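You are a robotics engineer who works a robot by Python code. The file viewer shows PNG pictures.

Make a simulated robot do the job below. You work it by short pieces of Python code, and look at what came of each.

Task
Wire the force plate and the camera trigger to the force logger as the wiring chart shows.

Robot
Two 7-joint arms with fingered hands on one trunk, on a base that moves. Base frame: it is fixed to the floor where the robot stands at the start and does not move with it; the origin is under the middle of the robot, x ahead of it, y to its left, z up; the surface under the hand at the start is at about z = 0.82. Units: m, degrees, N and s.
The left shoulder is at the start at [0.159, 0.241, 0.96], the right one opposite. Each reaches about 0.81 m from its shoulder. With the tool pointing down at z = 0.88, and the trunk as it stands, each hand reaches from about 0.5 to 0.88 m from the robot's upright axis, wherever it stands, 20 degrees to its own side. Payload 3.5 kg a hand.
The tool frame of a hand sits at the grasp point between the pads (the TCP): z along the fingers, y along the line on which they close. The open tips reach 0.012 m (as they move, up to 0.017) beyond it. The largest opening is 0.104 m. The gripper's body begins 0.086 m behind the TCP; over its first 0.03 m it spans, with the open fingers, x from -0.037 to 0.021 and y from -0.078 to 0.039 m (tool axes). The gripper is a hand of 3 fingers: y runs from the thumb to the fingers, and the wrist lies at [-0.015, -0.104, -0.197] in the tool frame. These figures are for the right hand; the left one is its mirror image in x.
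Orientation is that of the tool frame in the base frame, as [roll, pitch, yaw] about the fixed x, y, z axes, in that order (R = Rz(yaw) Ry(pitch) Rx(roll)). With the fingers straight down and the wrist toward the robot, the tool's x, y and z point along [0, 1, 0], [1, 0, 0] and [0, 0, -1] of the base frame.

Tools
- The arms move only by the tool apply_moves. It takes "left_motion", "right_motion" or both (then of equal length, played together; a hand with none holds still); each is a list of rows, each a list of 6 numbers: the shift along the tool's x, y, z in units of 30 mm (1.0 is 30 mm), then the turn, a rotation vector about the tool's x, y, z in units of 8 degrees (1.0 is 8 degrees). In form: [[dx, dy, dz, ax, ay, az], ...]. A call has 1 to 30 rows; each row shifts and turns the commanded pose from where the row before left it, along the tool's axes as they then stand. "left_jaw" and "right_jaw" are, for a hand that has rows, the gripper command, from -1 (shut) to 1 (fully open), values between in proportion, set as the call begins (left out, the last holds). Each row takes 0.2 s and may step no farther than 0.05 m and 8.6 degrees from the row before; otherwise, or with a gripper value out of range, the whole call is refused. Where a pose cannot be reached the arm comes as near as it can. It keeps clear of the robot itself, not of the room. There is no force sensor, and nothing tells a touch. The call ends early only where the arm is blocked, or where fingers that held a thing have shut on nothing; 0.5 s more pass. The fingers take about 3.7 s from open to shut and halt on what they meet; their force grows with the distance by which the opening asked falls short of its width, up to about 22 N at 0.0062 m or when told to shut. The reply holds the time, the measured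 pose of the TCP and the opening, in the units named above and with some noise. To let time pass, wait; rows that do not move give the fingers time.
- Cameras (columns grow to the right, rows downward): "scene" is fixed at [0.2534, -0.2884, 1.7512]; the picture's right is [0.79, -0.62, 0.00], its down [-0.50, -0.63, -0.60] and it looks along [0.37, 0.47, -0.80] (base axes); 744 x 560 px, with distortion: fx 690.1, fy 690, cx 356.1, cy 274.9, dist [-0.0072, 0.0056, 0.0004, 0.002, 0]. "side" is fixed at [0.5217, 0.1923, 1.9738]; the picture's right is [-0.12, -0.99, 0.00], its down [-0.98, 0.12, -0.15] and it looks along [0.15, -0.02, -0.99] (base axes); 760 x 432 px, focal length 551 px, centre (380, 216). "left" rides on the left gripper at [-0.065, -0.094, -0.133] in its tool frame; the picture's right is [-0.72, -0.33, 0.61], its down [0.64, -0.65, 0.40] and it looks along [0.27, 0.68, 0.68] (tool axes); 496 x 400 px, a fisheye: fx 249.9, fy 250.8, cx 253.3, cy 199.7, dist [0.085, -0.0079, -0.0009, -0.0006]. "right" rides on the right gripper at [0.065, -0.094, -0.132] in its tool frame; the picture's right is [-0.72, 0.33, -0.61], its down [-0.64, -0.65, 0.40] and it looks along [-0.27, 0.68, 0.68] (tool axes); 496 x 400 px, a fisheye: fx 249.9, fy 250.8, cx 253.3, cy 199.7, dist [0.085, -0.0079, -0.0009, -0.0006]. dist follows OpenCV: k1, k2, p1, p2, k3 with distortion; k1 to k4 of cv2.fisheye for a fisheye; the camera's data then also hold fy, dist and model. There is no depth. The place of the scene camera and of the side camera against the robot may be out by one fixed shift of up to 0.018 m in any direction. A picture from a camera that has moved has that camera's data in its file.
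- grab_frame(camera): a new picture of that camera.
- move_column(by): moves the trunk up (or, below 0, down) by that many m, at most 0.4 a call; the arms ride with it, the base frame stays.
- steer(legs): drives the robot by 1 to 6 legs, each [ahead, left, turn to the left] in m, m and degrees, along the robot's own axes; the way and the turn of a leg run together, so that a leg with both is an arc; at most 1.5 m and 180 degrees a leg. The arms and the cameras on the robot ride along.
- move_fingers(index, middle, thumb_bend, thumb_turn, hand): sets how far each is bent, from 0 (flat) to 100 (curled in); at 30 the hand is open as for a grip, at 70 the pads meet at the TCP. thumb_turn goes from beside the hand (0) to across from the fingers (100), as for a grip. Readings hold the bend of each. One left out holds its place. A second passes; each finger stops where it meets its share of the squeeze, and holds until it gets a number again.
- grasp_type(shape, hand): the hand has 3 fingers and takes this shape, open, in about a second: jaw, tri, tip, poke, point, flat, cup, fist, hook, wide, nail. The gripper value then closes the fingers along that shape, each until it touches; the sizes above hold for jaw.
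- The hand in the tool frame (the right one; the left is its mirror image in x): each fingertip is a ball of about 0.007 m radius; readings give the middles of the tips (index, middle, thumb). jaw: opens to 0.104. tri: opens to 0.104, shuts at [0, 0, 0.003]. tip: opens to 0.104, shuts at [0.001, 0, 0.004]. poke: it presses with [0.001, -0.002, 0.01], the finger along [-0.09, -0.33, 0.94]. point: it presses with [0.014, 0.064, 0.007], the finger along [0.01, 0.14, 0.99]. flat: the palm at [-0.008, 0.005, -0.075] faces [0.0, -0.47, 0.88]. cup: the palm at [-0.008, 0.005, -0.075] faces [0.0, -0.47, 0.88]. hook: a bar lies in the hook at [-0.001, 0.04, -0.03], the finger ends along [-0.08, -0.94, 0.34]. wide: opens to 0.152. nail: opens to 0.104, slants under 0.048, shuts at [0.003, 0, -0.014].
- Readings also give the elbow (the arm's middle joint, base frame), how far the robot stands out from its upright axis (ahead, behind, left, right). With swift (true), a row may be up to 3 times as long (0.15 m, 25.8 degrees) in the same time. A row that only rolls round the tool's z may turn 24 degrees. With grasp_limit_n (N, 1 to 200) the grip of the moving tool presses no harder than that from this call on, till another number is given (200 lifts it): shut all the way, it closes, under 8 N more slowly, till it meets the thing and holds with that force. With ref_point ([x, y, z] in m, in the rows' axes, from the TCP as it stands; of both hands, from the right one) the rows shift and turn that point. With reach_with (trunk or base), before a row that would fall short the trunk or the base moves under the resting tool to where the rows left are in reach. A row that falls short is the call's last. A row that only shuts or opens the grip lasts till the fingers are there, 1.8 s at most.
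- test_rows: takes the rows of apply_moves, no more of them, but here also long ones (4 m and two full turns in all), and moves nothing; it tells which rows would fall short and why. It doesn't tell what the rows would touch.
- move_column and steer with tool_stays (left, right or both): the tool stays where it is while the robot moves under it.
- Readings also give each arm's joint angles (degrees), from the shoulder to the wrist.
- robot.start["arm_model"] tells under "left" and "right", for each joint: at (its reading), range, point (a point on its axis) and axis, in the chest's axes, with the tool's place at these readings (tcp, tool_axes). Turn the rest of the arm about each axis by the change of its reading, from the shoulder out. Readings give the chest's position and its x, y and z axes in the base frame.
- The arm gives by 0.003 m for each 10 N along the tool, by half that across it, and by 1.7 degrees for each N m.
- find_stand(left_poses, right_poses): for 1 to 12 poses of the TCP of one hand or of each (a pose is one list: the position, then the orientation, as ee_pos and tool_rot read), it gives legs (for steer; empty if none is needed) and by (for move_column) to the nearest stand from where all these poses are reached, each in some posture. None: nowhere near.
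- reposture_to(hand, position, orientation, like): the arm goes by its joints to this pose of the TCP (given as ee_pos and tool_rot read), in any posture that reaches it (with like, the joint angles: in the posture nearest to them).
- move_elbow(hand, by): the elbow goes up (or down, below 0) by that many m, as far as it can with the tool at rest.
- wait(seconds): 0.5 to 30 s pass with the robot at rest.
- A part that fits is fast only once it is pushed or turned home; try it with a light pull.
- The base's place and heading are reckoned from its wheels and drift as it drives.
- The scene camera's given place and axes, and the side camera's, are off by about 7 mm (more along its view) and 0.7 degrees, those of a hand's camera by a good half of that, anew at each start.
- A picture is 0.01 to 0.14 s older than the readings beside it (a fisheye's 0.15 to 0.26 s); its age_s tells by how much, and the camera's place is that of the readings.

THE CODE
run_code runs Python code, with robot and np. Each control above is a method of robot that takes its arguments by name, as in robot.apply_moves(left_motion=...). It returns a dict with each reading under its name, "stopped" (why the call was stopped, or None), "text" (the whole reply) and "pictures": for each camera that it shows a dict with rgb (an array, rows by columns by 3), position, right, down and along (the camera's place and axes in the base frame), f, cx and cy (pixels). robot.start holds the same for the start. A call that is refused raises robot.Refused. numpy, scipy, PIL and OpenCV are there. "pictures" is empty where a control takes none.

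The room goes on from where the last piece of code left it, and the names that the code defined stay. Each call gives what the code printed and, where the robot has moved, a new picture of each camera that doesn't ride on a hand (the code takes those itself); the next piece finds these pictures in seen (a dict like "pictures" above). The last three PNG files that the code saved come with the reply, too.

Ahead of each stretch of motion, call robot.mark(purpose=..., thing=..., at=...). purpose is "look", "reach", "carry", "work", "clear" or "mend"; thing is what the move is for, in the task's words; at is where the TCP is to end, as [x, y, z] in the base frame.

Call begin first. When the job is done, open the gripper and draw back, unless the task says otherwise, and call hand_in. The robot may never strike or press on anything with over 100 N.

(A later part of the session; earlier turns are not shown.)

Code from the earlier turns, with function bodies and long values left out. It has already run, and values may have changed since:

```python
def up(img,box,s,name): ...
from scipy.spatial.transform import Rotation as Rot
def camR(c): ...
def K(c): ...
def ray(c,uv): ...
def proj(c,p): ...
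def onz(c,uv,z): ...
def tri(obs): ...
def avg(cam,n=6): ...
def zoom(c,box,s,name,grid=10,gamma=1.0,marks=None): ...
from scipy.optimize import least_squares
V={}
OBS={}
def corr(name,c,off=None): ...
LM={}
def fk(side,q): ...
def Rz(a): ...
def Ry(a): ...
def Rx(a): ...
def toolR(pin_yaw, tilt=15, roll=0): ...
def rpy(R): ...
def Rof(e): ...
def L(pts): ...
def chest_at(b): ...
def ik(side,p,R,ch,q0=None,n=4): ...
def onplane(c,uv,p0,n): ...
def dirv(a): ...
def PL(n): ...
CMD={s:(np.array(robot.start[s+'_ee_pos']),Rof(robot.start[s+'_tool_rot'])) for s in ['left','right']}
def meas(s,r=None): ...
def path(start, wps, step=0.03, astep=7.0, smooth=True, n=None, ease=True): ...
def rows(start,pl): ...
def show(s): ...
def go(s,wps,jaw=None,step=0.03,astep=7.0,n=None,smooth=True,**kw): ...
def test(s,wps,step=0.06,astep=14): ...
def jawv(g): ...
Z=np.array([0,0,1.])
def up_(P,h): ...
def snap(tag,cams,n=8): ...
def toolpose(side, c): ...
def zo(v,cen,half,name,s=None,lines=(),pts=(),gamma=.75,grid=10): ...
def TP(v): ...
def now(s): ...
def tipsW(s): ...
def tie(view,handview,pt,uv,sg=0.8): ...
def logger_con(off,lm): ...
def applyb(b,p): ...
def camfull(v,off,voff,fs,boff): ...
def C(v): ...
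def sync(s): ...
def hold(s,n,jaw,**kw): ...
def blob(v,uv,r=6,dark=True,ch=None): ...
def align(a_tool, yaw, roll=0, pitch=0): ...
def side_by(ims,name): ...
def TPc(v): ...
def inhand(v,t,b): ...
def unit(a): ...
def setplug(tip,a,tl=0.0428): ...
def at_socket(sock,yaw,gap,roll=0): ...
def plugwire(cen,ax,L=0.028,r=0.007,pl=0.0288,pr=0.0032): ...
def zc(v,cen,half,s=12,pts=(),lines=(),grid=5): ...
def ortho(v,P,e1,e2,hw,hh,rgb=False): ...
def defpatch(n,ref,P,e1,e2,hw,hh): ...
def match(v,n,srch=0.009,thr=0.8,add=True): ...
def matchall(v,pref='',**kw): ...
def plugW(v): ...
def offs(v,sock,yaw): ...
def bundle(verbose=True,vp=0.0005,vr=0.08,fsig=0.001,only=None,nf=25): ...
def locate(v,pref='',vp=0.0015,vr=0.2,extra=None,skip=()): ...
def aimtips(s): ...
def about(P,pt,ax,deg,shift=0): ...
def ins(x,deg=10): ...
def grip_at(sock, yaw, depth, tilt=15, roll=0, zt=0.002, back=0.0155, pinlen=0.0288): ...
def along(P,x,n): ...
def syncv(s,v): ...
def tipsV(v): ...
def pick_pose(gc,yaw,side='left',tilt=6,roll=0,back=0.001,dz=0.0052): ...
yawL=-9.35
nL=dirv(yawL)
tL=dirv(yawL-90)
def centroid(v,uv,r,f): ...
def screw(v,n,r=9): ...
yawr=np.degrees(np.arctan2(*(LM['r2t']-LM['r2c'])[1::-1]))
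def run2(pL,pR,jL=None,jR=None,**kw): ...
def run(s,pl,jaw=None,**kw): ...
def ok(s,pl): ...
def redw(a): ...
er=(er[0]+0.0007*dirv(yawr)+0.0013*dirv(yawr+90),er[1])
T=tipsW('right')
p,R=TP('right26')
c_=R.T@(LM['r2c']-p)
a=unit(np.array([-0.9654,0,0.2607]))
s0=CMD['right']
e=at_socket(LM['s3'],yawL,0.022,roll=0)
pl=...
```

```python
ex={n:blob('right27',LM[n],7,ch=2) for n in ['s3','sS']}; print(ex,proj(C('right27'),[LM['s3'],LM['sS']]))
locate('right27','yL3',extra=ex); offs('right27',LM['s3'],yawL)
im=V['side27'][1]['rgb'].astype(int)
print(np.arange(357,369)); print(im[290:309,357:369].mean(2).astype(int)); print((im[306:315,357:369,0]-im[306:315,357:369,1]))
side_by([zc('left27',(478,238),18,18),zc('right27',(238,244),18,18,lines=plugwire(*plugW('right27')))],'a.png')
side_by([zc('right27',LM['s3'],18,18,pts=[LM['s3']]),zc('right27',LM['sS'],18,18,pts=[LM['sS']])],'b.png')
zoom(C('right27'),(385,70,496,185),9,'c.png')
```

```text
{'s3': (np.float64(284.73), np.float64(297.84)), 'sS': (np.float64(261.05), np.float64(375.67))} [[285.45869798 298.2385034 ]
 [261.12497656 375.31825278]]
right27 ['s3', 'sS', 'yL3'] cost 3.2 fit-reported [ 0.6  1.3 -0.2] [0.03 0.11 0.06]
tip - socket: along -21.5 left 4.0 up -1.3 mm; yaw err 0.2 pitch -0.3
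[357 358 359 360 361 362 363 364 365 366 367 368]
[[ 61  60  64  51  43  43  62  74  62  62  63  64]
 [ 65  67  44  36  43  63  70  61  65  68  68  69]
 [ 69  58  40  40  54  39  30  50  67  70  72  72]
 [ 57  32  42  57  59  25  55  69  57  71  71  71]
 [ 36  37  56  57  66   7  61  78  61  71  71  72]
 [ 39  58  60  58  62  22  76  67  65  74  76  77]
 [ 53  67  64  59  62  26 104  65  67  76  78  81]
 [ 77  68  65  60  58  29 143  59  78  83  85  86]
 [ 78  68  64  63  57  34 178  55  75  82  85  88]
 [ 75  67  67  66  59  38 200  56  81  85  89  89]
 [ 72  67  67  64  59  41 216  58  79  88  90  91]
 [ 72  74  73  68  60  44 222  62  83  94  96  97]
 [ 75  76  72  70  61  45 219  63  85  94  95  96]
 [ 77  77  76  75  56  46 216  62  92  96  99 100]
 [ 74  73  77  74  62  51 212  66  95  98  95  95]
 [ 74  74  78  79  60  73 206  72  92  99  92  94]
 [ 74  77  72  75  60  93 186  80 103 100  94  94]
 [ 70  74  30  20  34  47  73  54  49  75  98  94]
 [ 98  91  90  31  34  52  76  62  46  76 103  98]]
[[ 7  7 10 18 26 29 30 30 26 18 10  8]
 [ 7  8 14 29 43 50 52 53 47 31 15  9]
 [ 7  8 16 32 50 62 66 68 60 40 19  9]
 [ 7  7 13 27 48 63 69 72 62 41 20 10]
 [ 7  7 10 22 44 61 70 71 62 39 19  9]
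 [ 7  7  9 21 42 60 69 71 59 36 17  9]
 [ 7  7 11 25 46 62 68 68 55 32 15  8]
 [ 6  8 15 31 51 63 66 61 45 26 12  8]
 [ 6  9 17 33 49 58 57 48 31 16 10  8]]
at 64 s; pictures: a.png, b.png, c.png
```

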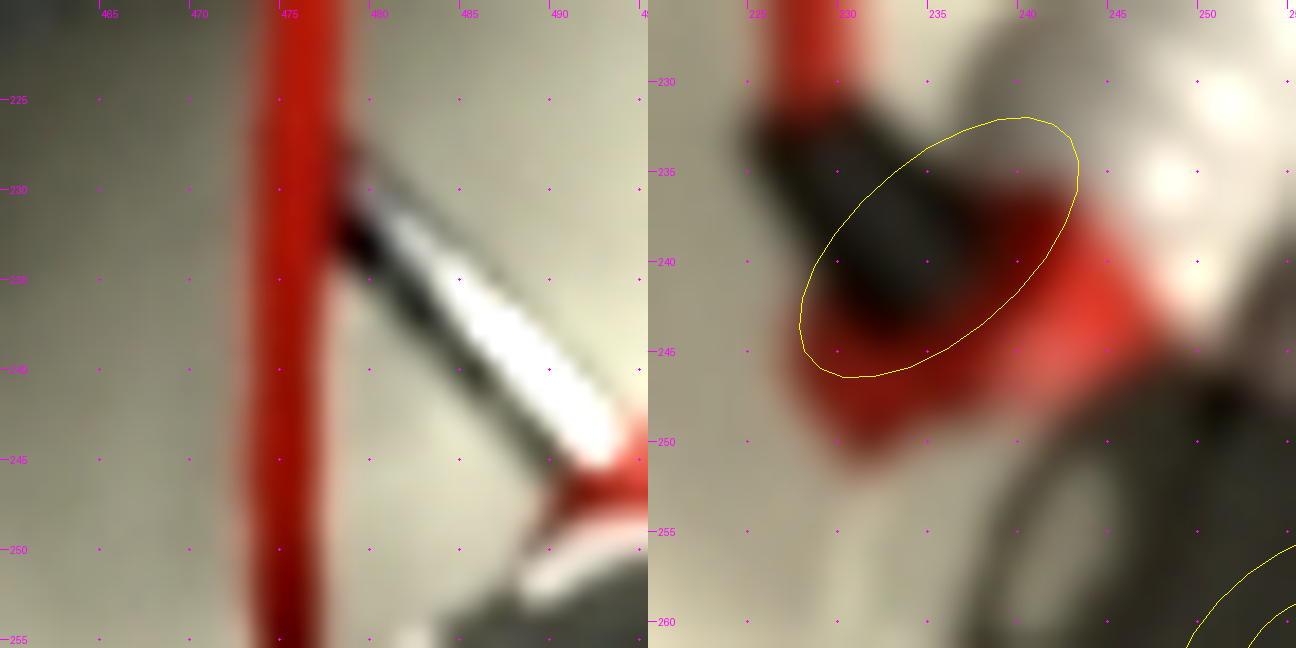

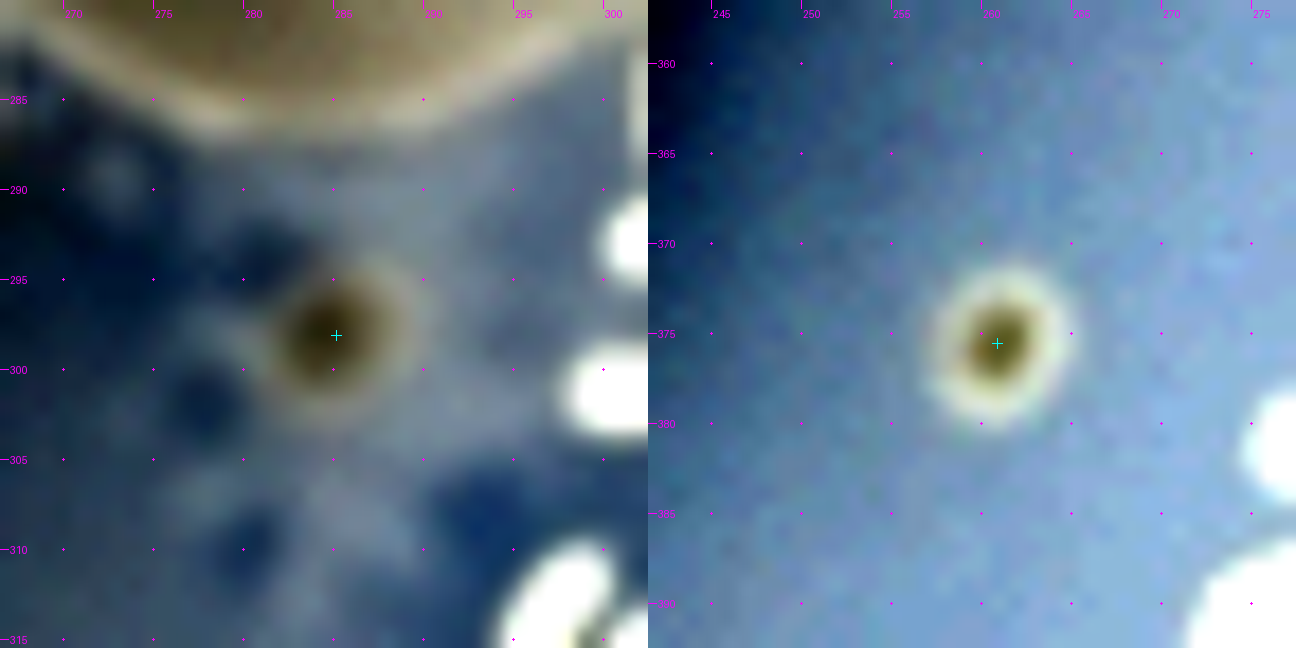

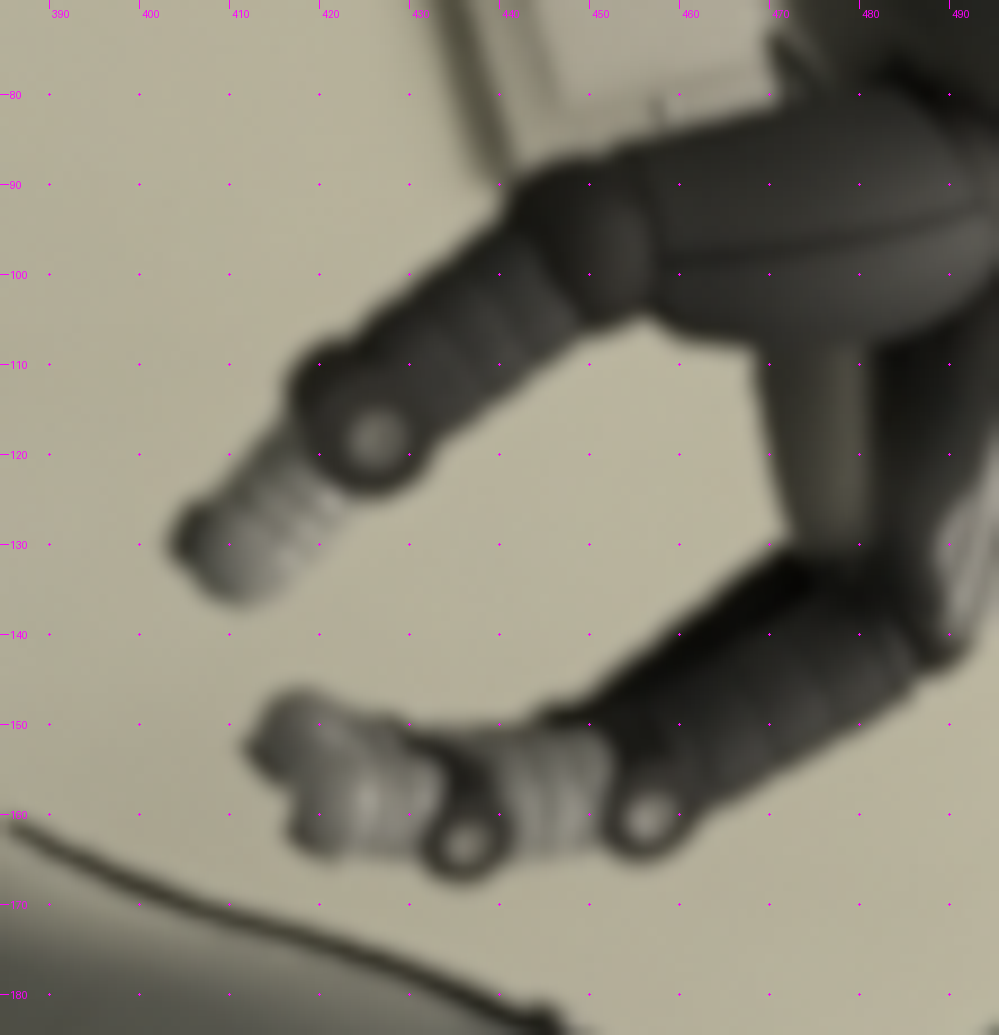

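```python
def fitplug(tip0,ax0,pts=(),lines=(),sock=None,yaw=None,hv=None,sa=4.0):
    # pts: (view, distance behind the tip, uv, sigma); lines: (view, uv, sigma)
    y0=np.degrees(np.arctan2(ax0[1],ax0[0])); p0=np.degrees(np.arcsin(ax0[2])); cs={o[0]:C(o[0]) for o in list(pts)+list(lines)}
    def un(x): return tip0+x[:3]*1e-3, dirv(y0+x[3])*np.cos(np.radians(p0+x[4]))+Z*np.sin(np.radians(p0+x[4]))
    def f(x):
        t,a=un(x); r=[]
        for v,d,uv,sg in pts: r+=list((proj(cs[v],t-d*a)-uv)/sg)
        for v,uv,sg in lines:
            dr=ray(cs[v],uv); n=unit(np.cross(a,t-cs[v]['position'])); r.append(dr@n*cs[v]['f']/sg)
        return np.r_[r,x[:3]/5,x[3:]/sa]
    s=least_squares(f,np.zeros(5)); t,a=un(s.x); cov=np.linalg.inv(s.jac.T@s.jac); print('res',np.round(s.fun[:-5],1),'sd',np.round(np.sqrt(np.diag(cov)),1))
    if sock is not None:
        d=t-sock; print('FIT tip - socket: along %.1f left %.1f up %.1f; yaw err %.1f pitch %.1f'%(d@dirv(yaw)*1e3,d@dirv(yaw+90)*1e3,d[2]*1e3,y0+s.x[3]-yaw,p0+s.x[4]))
    if hv:
        p,R=TPc(hv); print('in hand',np.round(R.T@(t-p),4),np.round(R.T@a,3))
    return t,a
pc,pa=plugW('right27')
t,a=fitplug(pc+0.0428*pa,pa,pts=[('side27',0,(363.4,291.6),.4),('side27',0.0288,(362.85,306.5),.3),('right27',0.0568,(234.7,241.2),.8)],
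 lines=[('side27',(363.3,293.5),.2),('side27',(363.0,300.5),.15),('left27',(483.2,235),.4),('left27',(487.9,240),.4),('left27',(490.5,243),.4)],sock=LM['s3'],yaw=yawL,hv='right27')
side_by([zc('left27',(478,238),18,18,lines=plugwire(t-0.0428*a,a)+[np.array([t,t-0.03*a])]),zc('right27',(238,244),18,18,lines=plugwire(t-0.0428*a,a))],'a.png')
```

```text
res [-0.   0.7 -0.6 -0.6 -0.3  0.1  0.1 -0.2  0.1  0.1  0.3] sd [0.4 0.3 1.1 0.9 1.6]
FIT tip - socket: along -21.5 left 1.9 up -4.1; yaw err 0.0 pitch -3.0
in hand [-0.0441 -0.0021  0.0219] [-0.952 -0.003  0.305]
at 64 s; pictures: a.png
```

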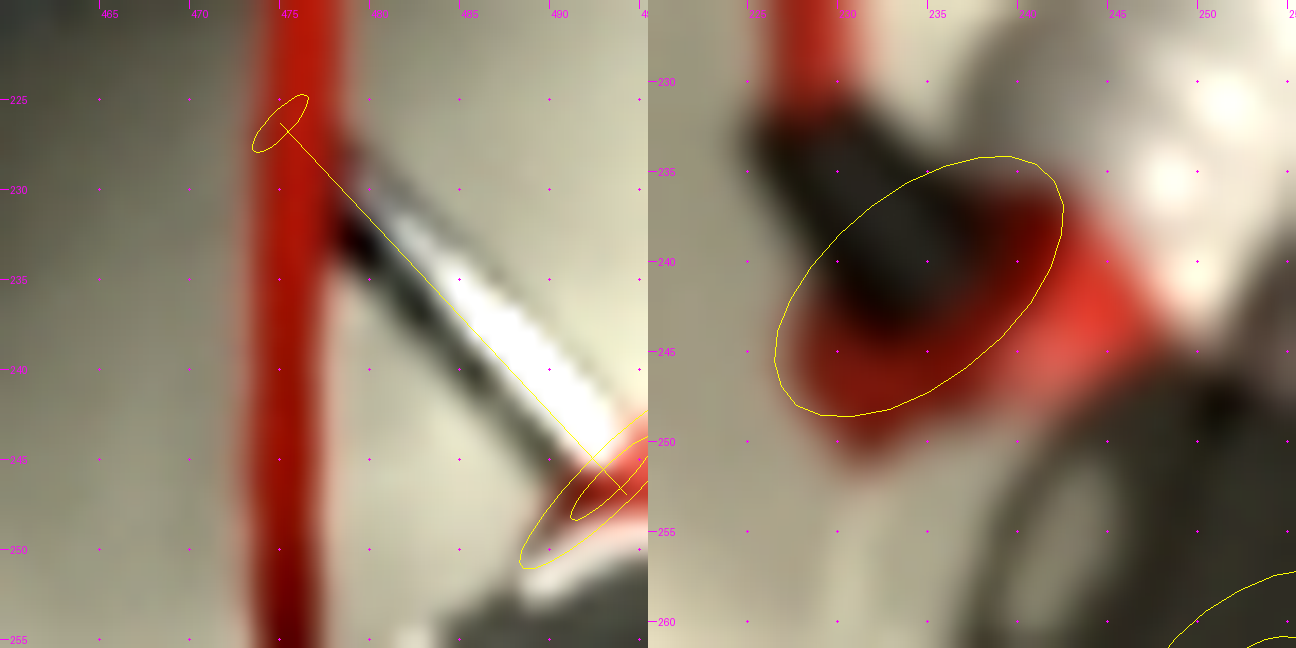

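```python
def corrected(s,t,a,sock,yaw,gap,gain=1.0):
    # commanded pose that takes the measured pin (t,a) to the socket axis
    d=dirv(yaw); k=np.cross(a,d); Q=Rot.from_rotvec(k*gain).as_matrix(); p,R=CMD[s]
    return (sock-gap*d+Q@(p-t),Q@R)
p,R=TPc('right27'); setplug(R.T@(t-p),R.T@a)
e=corrected('right',t,a,LM['s3'],yawL,0.005,0.8)
run('right',path(CMD['right'],[along(e,-5,nL),e],n=4)+[e,e])
snap('28',['right','left','side','scene'])
ex={n:blob('right28',LM[n],7,ch=2) for n in ['sS']}
locate('right28','yL3,yLS',extra=ex); locate('left28','xL,yL')
offs('right28',LM['s3'],yawL)
pc,pa=plugW('right28')
im=V['side28'][1]['rgb'].astype(int)
print(np.arange(359,371)); print(im[281:301,359:371].mean(2).astype(int))
side_by([zc('left28',pc+0.03*pa,20,16,lines=plugwire(pc,pa),pts=[LM['s3']]),zc('side28',pc+0.03*pa,20,16,lines=plugwire(pc,pa),pts=[LM['s3']])],'a.png')
side_by([zc('right28',pc+0.04*pa,20,16,lines=plugwire(pc,pa),pts=[LM['s3']]),zc('scene28',pc+0.03*pa,20,16,lines=plugwire(pc,pa),pts=[LM['s3']])],'b.png')
zoom(C('left28'),(330,130,496,330),6,'c.png')
```

```text
right pos [0.5013 0.2276 0.8623] err mm [-0.7  2.9  1.7] rot err [-0.16  0.21  0.19] gap 0.0059 bend [67.0, 68.0, 67.0, 100.0] tips [[0.0046, 0.011, 0.0032], [-0.0115, 0.0093, 0.0044], [0.0002, -0.0104, 0.0028]] q [131.0, -12.3, -89.6, 81.7, 82.1, -57.3, 15.2] elb [0.4351, -0.1485, 1.0534] chest [0.1391, 0.0003, 0.9686] t 64.9
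right28 ['sS'] cost 0.1 fit-reported [0.  0.7 0.1] [ 0.04  0.01 -0.01]
left28 ['xL0', 'xL1', 'xL2', 'yL2', 'yL1'] cost 0.5 fit-reported [ 1.2  0.1 -0.4] [ 0.02 -0.07  0.01]
tip - socket: along -6.1 left -0.0 up 1.9 mm; yaw err 0.1 pitch -0.4
[359 360 361 362 363 364 365 366 367 368 369 370]
[[ 75  73  84 102  88  83  76  39  46  68  97  97]
 [ 32  32  30  36  38  45  41  46  40  55  53  52]
 [ 35  39  34  31  40  37  45  48  43  42  45  46]
 [ 36  41  37  35  46  49  36  46  48  47  49  50]
 [ 37  41  38  41  44  38  22  45  49  46  50  51]
 [ 37  37  49  47  24  22  23  47  49  47  51  52]
 [ 45  48  42  40  10  48  50  44  51  49  52  54]
 [ 53  42  34  31  11  90  69  43  51  51  54  54]
 [ 45  44  33  26  14 103  66  44  55  54  57  59]
 [ 44  45  46  48  19 123  64  49  58  59  60  60]
 [ 47  45  45  44  25 158  64  53  60  63  65  65]
 [ 50  47  45  39  32 193  62  55  65  69  71  69]
 [ 51  46  47  40  36 214  65  53  68  71  71  72]
 [ 52  51  51  41  40 227  66  50  70  72  74  74]
 [ 53  55  54  44  39 228  68  60  74  76  78  79]
 [ 58  56  54  45  38 220  72  60  80  74  74  75]
 [ 61  59  57  47  43 202  77  70  82  79  80  80]
 [ 63  64  55  51  49 178  79  83  82  84  83  83]
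 [ 62  47  26  38  47  75  59  49  62  88  86  86]
 [ 76  62  29  38  51  74  65  50  62  90  87  87]]
at 65 s; pictures: scene, side, a.png, b.png, c.png
```

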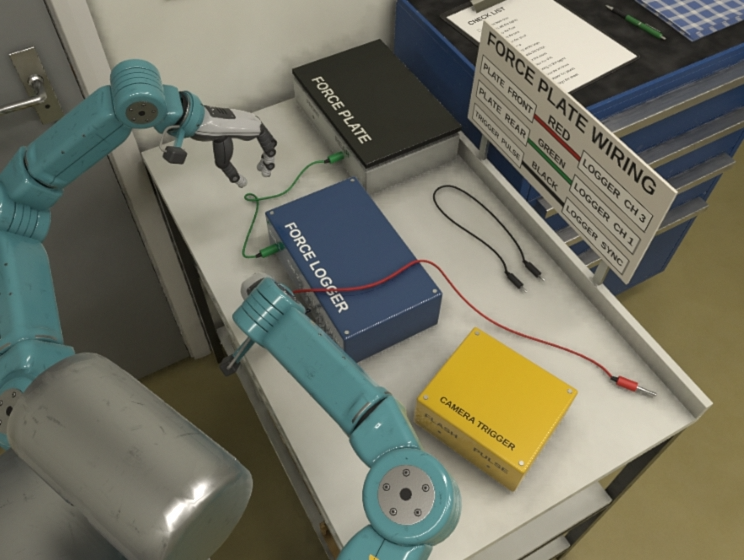

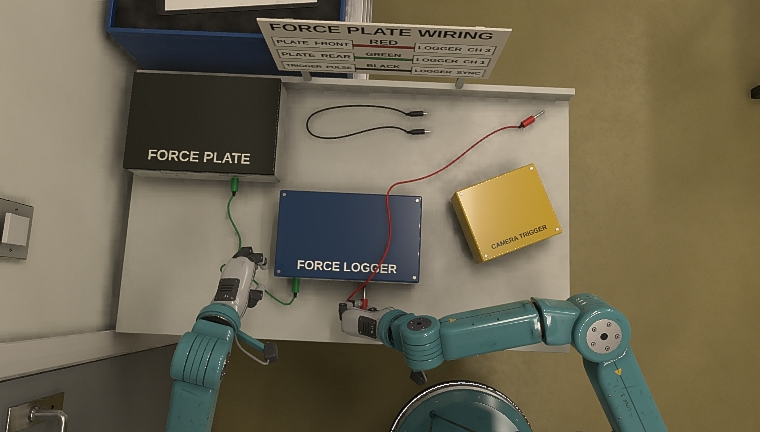

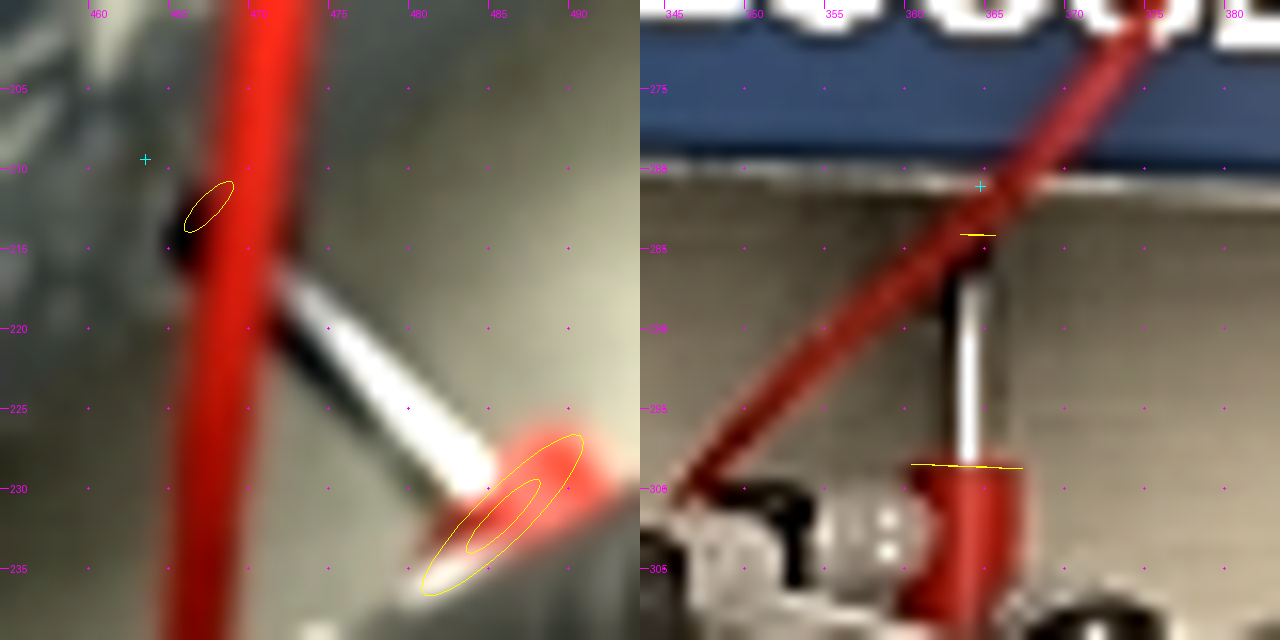

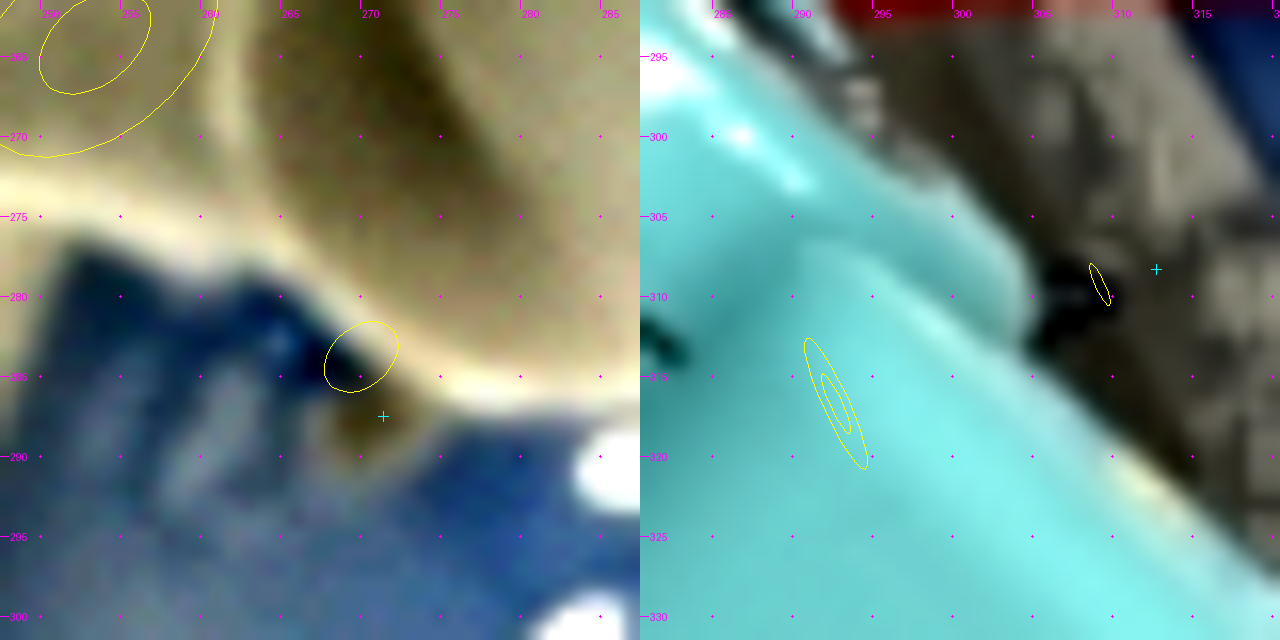

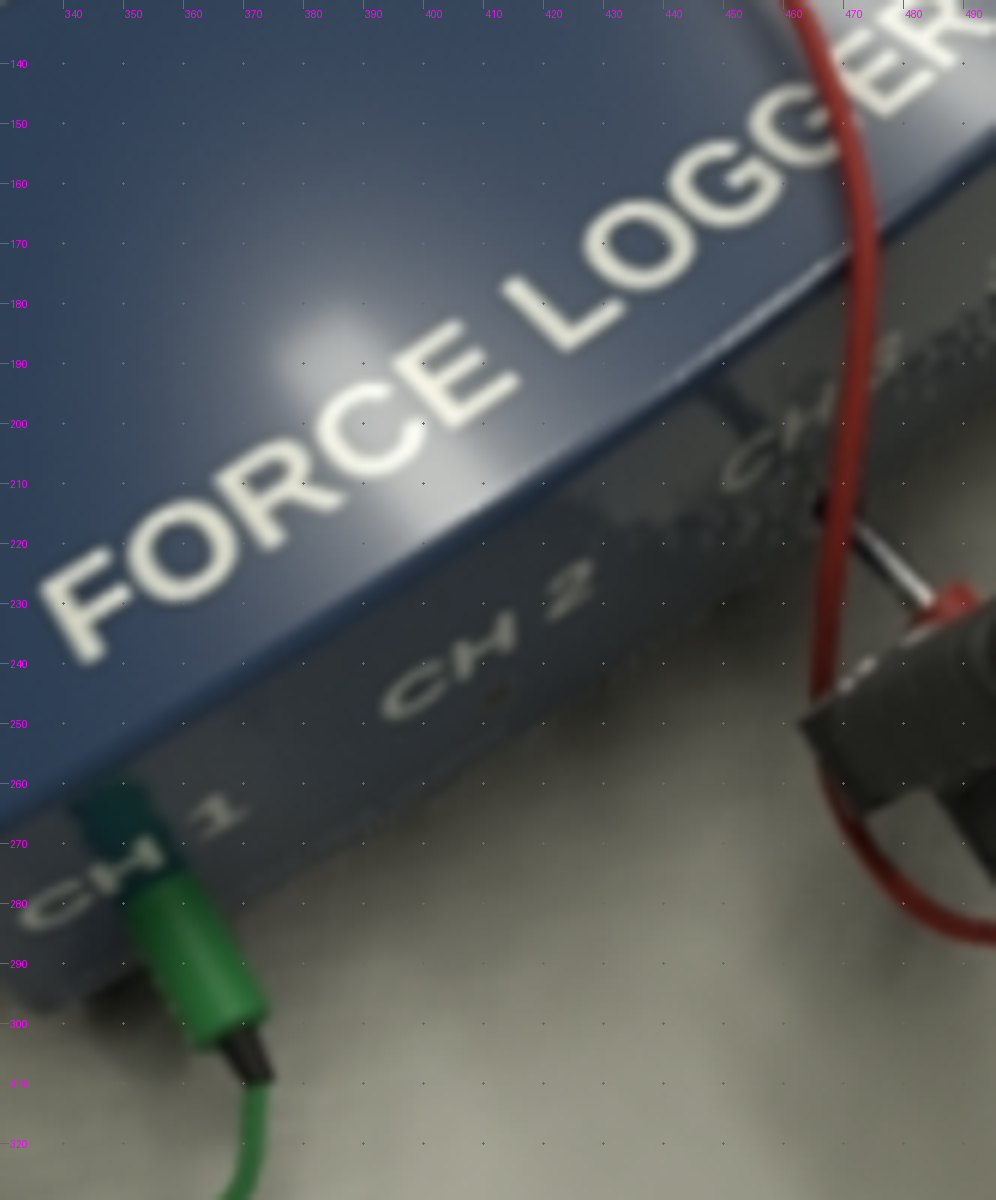

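```python
n_=nL; p0,Rc=CMD['right']; mouth=p0+0.006*nL-0.0007*Z
robot.mark(purpose='work',thing='red plug into LOGGER CH 3',at=[float(v) for v in mouth+0.029*n_])
run('right',[(mouth+x*1e-3*n_,Rc) for x in [-3.5,-1,1,3,5,8,8]])
snap('29',['right','left','side'],4)
locate('left29','xL,yL'); offs('right29',LM['s3'],yawL)
m8=plugwire(LM['s3']+(0.008-0.0428)*n_,n_)
side_by([zc('left29',LM['s3']-0.015*n_,20,11,lines=m8,pts=[LM['s3']]),zc('side29',LM['s3']-0.015*n_,20,11,lines=m8,pts=[LM['s3']]),zc('right29',(250,260),36,7,lines=m8)],'a.png')
print(match('side29','xL0',add=False))
```

```text
right pos [0.5135 0.2237 0.8615] err mm [-2.3  1.3  1.6] rot err [-0.17  0.12  0.19] gap 0.0058 bend [67.0, 68.0, 67.0, 100.0] tips [[0.0046, 0.011, 0.0032], [-0.0115, 0.0093, 0.0044], [0.0002, -0.0104, 0.0028]] q [130.0, -11.9, -89.6, 79.7, 82.6, -57.0, 12.3] elb [0.437, -0.1496, 1.0445] chest [0.1392, 0.0003, 0.9686] t 66.4
left29 ['xL0', 'xL1', 'xL2', 'yL2', 'yL1'] cost 0.4 fit-reported [ 1.1  0.1 -0.4] [ 0.02 -0.06  0.01]
tip - socket: along 8.2 left -1.8 up 0.8 mm; yaw err 0.1 pitch -0.4
(1.0, [0.0, -0.0])
at 66 s; pictures: scene, side, a.png
```

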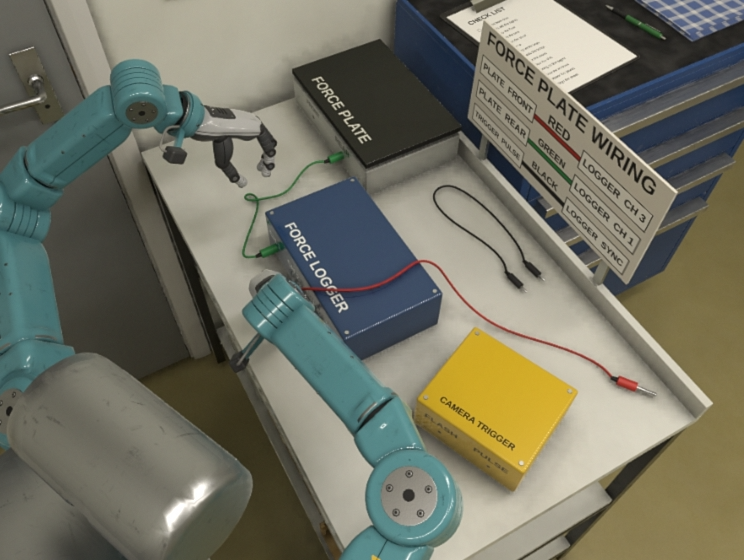

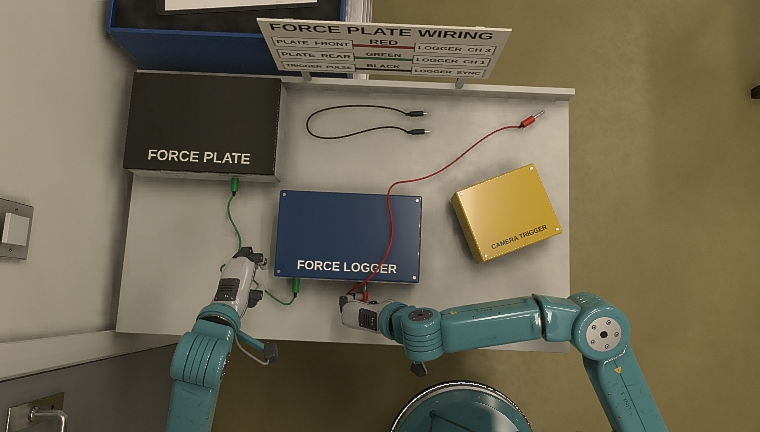

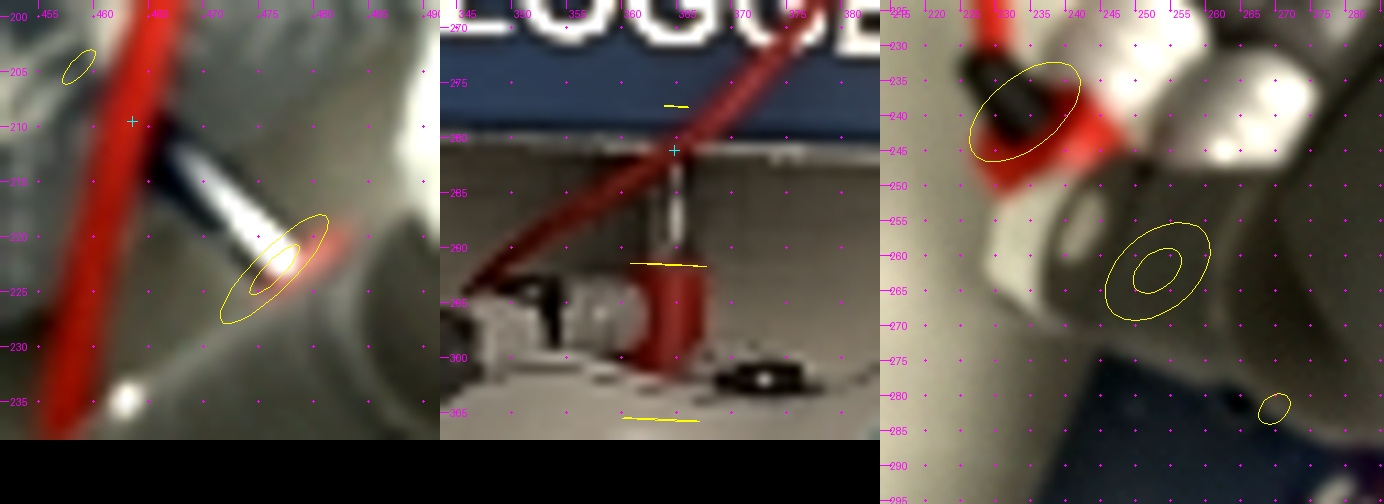

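```python
def insP(x,z=0,l=0): return (mouth+x*1e-3*n_+z*1e-3*Z+l*1e-3*np.cross(Z,n_),Rc)
run('right',[insP(x,z,0.6) for x,z in [(12,-.3),(16,-.8),(20,-1.4),(23,-2.2),(26,-2.6),(29,-2.6),(31.5,-2.6),(33,-2.6),(33,-2.6)]])
snap('30',['right','left','side'],4)
locate('left30','xL,yL'); offs('right30',LM['s3'],yawL)
home=plugwire(LM['s3']-0.014*n_,n_)[:2]
side_by([zc('left30',LM['s3']-0.015*n_,30,7,lines=home,pts=[LM['s3']]),zc('side30',LM['s3']-0.015*n_,22,12,lines=home,pts=[LM['s3']]),zc('right30',(250,260),36,7,lines=home)],'a.png')
print(match('side30','xL0',add=False))
```

```text
right pos [0.5351 0.2232 0.8615] err mm [-5.4  4.3  4.2] rot err [0.19 0.56 0.58] gap 0.006 bend [68.0, 70.0, 67.0, 99.0] tips [[0.0055, 0.0099, 0.0046], [-0.0105, 0.0077, 0.0035], [0.005, -0.0138, 0.0036]] q [129.2, -11.9, -89.8, 75.2, 85.5, -55.9, 6.7] elb [0.4366, -0.1513, 1.0387] chest [0.1386, -0.0001, 0.9686] t 68.7
left30 ['xL0', 'xL1', 'xL2', 'yL2', 'yL1'] cost 0.2 fit-reported [-0.4  0.5 -0.3] [-0.05 -0.01  0.03]
tip - socket: along 26.3 left -0.1 up 0.9 mm; yaw err 0.4 pitch -0.9
(1.0, [0.0, -0.0])
at 69 s; pictures: scene, side, a.png
```

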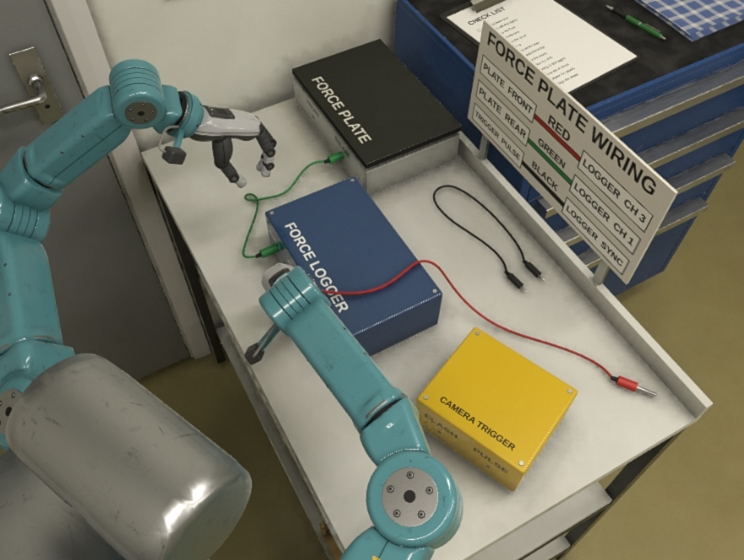

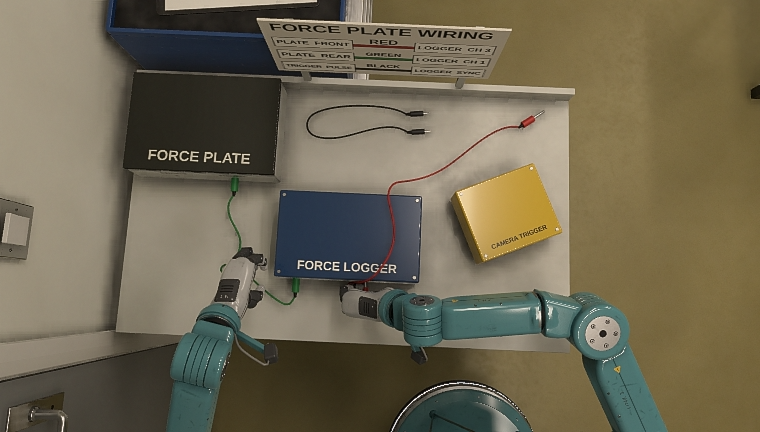

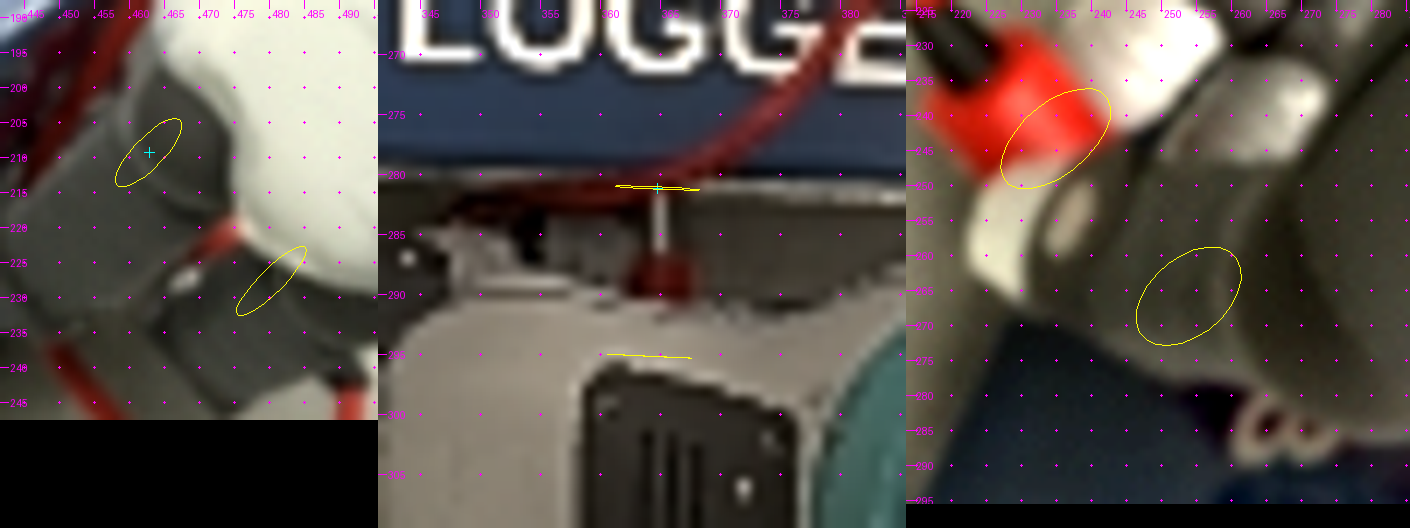

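```python
e=insP(17.8,-5.3,-0.3)
robot.mark(purpose='mend',thing='red plug in LOGGER CH 3, deeper grip',at=[float(v) for v in e[0]])
run('right',[insP(28,0,0),insP(27,0,0),insP(24,0,-.3),insP(20,-1.5,-.3),insP(18,-4,-.3),e,e],jaw=jawv(0.021))
snap('31',['right','left','side'],4)
locate('left31','xL,yL'); locate('right31','yLS',extra={'sS':blob('right31',LM['sS'],7,ch=2)})
cur=plugwire(LM['s3']-0.025*n_,n_)[:2]; T=tipsV('right31'); d=T-(LM['s3']-0.025*n_); print(d@n_*1e3,-d@tL*1e3,d[:,2]*1e3)
side_by([zc('left31',LM['s3']-0.015*n_,30,7,lines=cur,pts=[LM['s3']]),zc('side31',LM['s3']-0.015*n_,22,12,lines=cur,pts=[LM['s3']]),zc('right31',(250,255),36,7,lines=cur,pts=T)],'a.png')
```

```text
right pos [0.5243 0.2228 0.8547] err mm [-1.1  2.3  0.1] rot err [-0.08  0.1   0.12] gap 0.0237 bend [62.0, 62.0, 61.0, 100.0] tips [[0.0063, 0.0183, 0.0036], [-0.0108, 0.0179, 0.0023], [-0.0003, -0.019, 0.0028]] q [129.5, -11.7, -90.5, 78.4, 83.2, -55.9, 10.7] elb [0.437, -0.1525, 1.0422] chest [0.1407, -0.0008, 0.9669] t 70.2
left31 ['xL0', 'xL1', 'xL2', 'yL2', 'yL1'] cost 0.6 fit-reported [-0.2  0.6 -1.2] [-0.07 -0.03  0.01]
right31 ['sS'] cost 0.5 fit-reported [0.7 1.  1. ] [ 0.04  0.06 -0.04]
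[-12.27088169   3.65277355  -6.09597562] [ 19.76705731  19.43419595 -17.50627146] [-0.45974264  5.91100354  2.37918286]
at 70 s; pictures: scene, side, a.png
```

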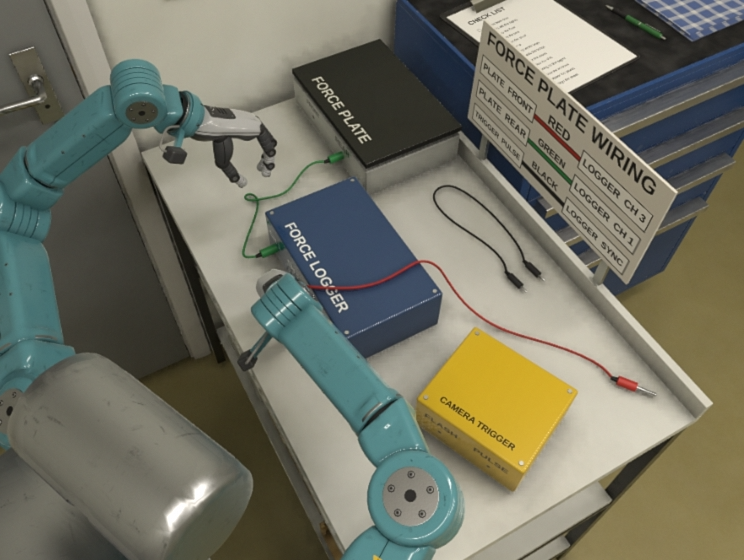

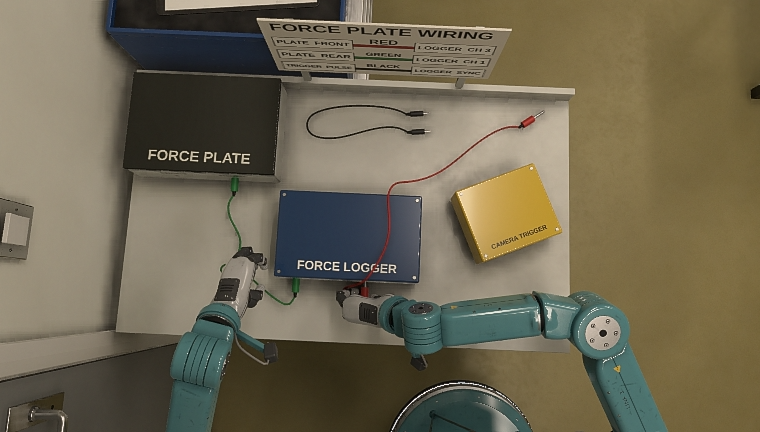

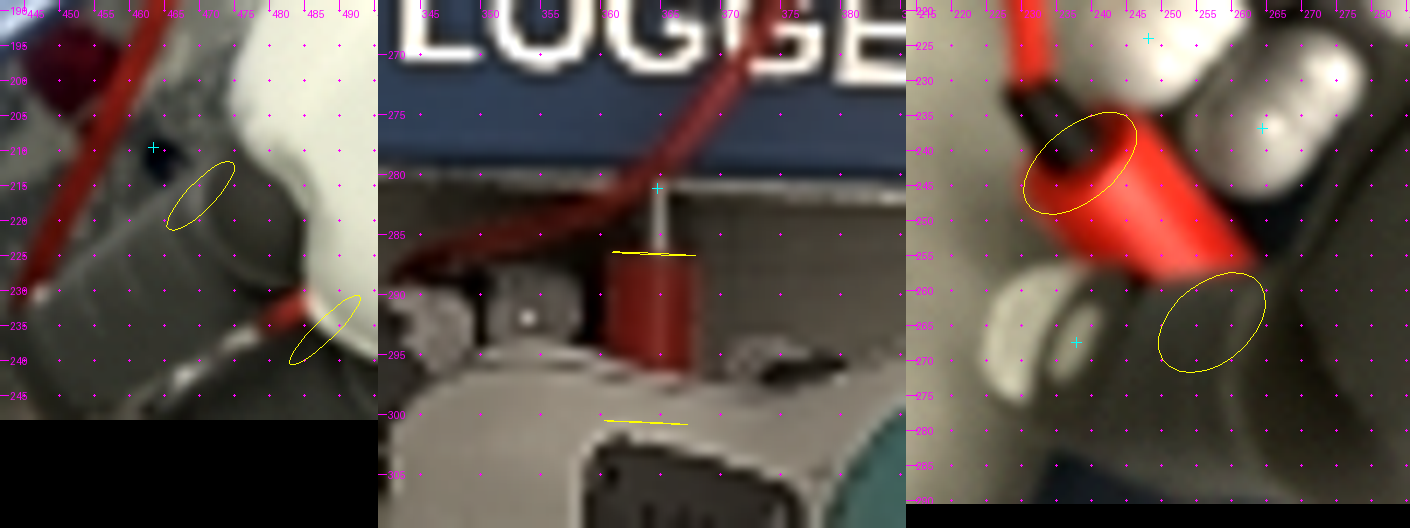

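```python
zz,ll=-7.8,-1.5
run('right',[insP(18.7,zz,ll)]*2); hold('right',1,-1)
robot.mark(purpose='work',thing='red plug into LOGGER CH 3',at=[float(v) for v in insP(29.7,zz,ll)[0]])
run('right',[insP(x,zz,ll) for x in [21,24,27,30,32,34,34]])
snap('32',['right','left','side'],4)
side_by([zc('left32',LM['s3']-0.015*n_,30,7,lines=home,pts=[LM['s3']]),zc('side32',LM['s3']-0.015*n_,22,12,lines=home,pts=[LM['s3']]),zc('right32',(250,255),36,7,lines=home)],'a.png')
print(match('side32','xL0',add=False))
```

```text
right pos [0.526  0.2211 0.8523] err mm [-0.1  1.9  0.2] rot err [-0.06  0.2   0.12] gap 0.0237 bend [62.0, 62.0, 61.0, 100.0] tips [[0.0063, 0.0183, 0.0036], [-0.0108, 0.0179, 0.0023], [-0.0003, -0.019, 0.0028]] q [129.2, -11.3, -90.8, 78.9, 82.8, -55.7, 10.9] elb [0.4359, -0.1536, 1.0416] chest [0.1407, -0.0009, 0.9668] t 70.7
right pos [0.5254 0.2208 0.8523] err mm [-0.7  1.6  0.2] rot err [-0.06  0.2   0.12] gap 0.011 bend [67.0, 66.0, 66.0, 100.0] tips [[0.0043, 0.0116, 0.0035], [-0.0101, 0.013, 0.0033], [0.001, -0.0111, 0.0018]] q [129.2, -11.3, -90.8, 79.0, 82.8, -55.7, 10.9] elb [0.4359, -0.1536, 1.0416] chest [0.1407, -0.0007, 0.9668] t 71.9
right pos [0.5322 0.2203 0.8524] err mm [-9.   3.6  0.3] rot err [-0.21  0.52  0.66] gap 0.0099 bend [68.0, 66.0, 66.0, 100.0] tips [[0.0043, 0.0116, 0.0035], [-0.011, 0.0117, 0.0035], [0.0019, -0.0109, 0.0023]] q [128.2, -11.5, -90.3, 76.6, 84.1, -55.7, 7.6] elb [0.4388, -0.1513, 1.0353] chest [0.1399, 0.0009, 0.9685] t 73.4
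(1.0, [0.0, -0.0])
at 73 s; pictures: scene, side, a.png
```

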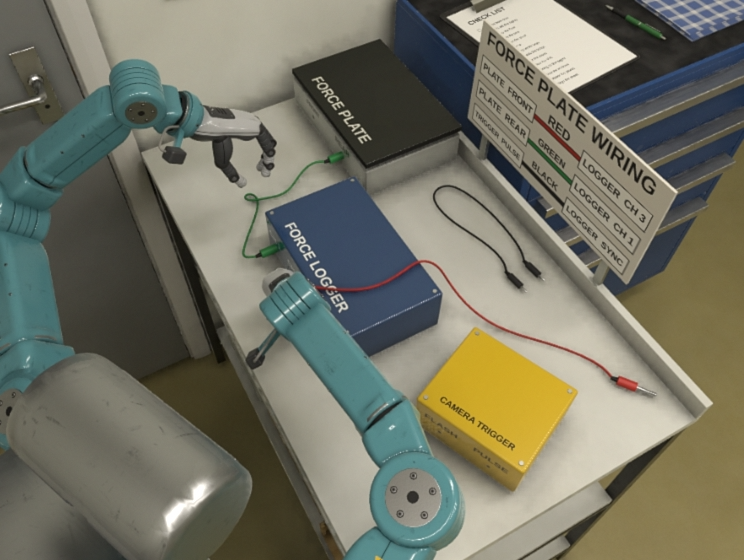

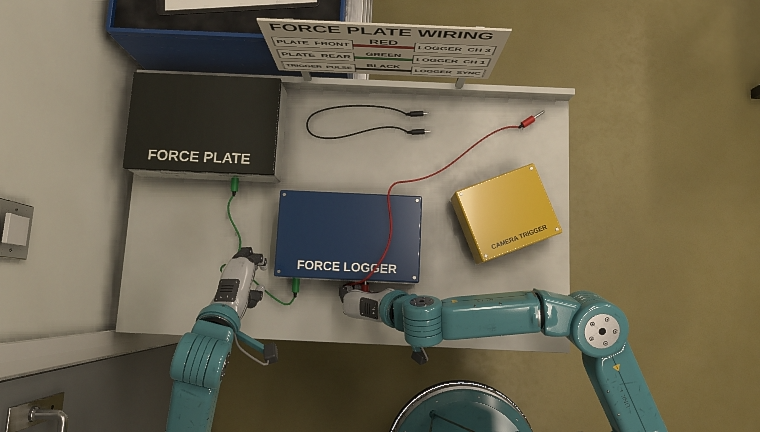

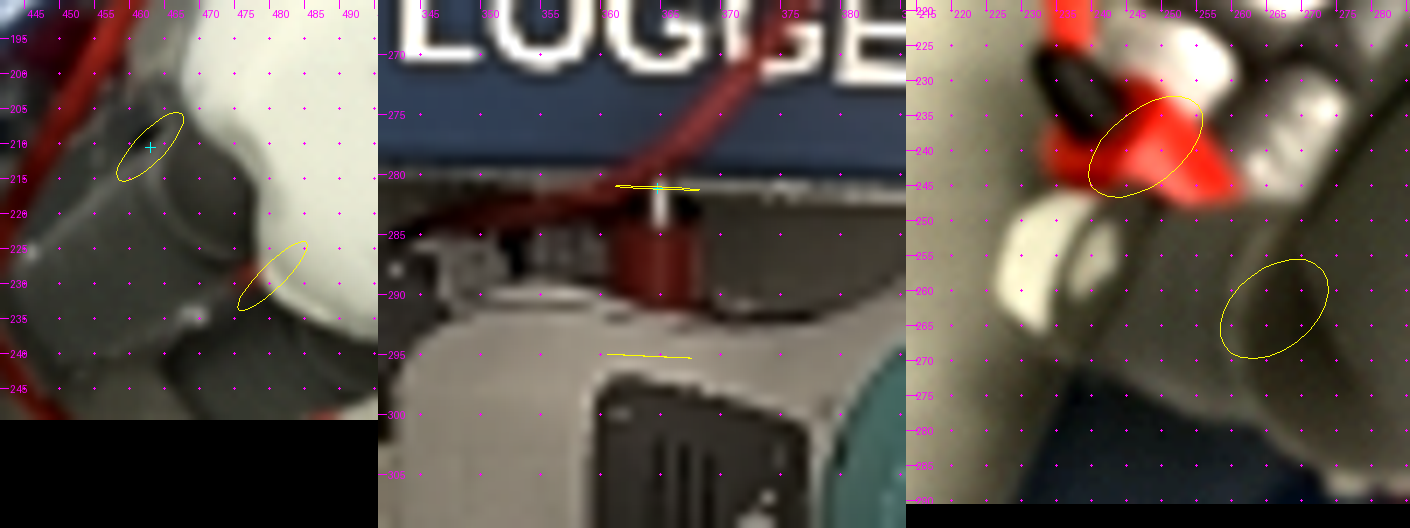

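```python
run('right',[insP(x,zz,ll-0.7) for x in [36,38,40,41,41]])
snap('33',['right','left','side'],4)
side_by([zc('left33',LM['s3']-0.015*n_,30,7,lines=home,pts=[LM['s3']]),zc('side33',LM['s3']-0.015*n_,22,12,lines=home,pts=[LM['s3']]),zc('right33',(250,255),36,7,lines=home)],'a.png')
print(match('side33','xL0',add=False))
```

```text
right pos [0.5378 0.2203 0.852 ] err mm [-10.2   5.4  -0.1] rot err [-0.11  0.51  0.79] gap 0.0099 bend [67.0, 66.0, 66.0, 100.0] tips [[0.0043, 0.0116, 0.0035], [-0.011, 0.0117, 0.0035], [0.0019, -0.0109, 0.0023]] q [127.7, -11.3, -90.0, 75.5, 84.5, -55.7, 5.9] elb [0.4408, -0.1534, 1.0338] chest [0.1395, 0.001, 0.9686] t 74.5
(1.0, [0.0, -0.0])
at 75 s; pictures: scene, side, a.png
```

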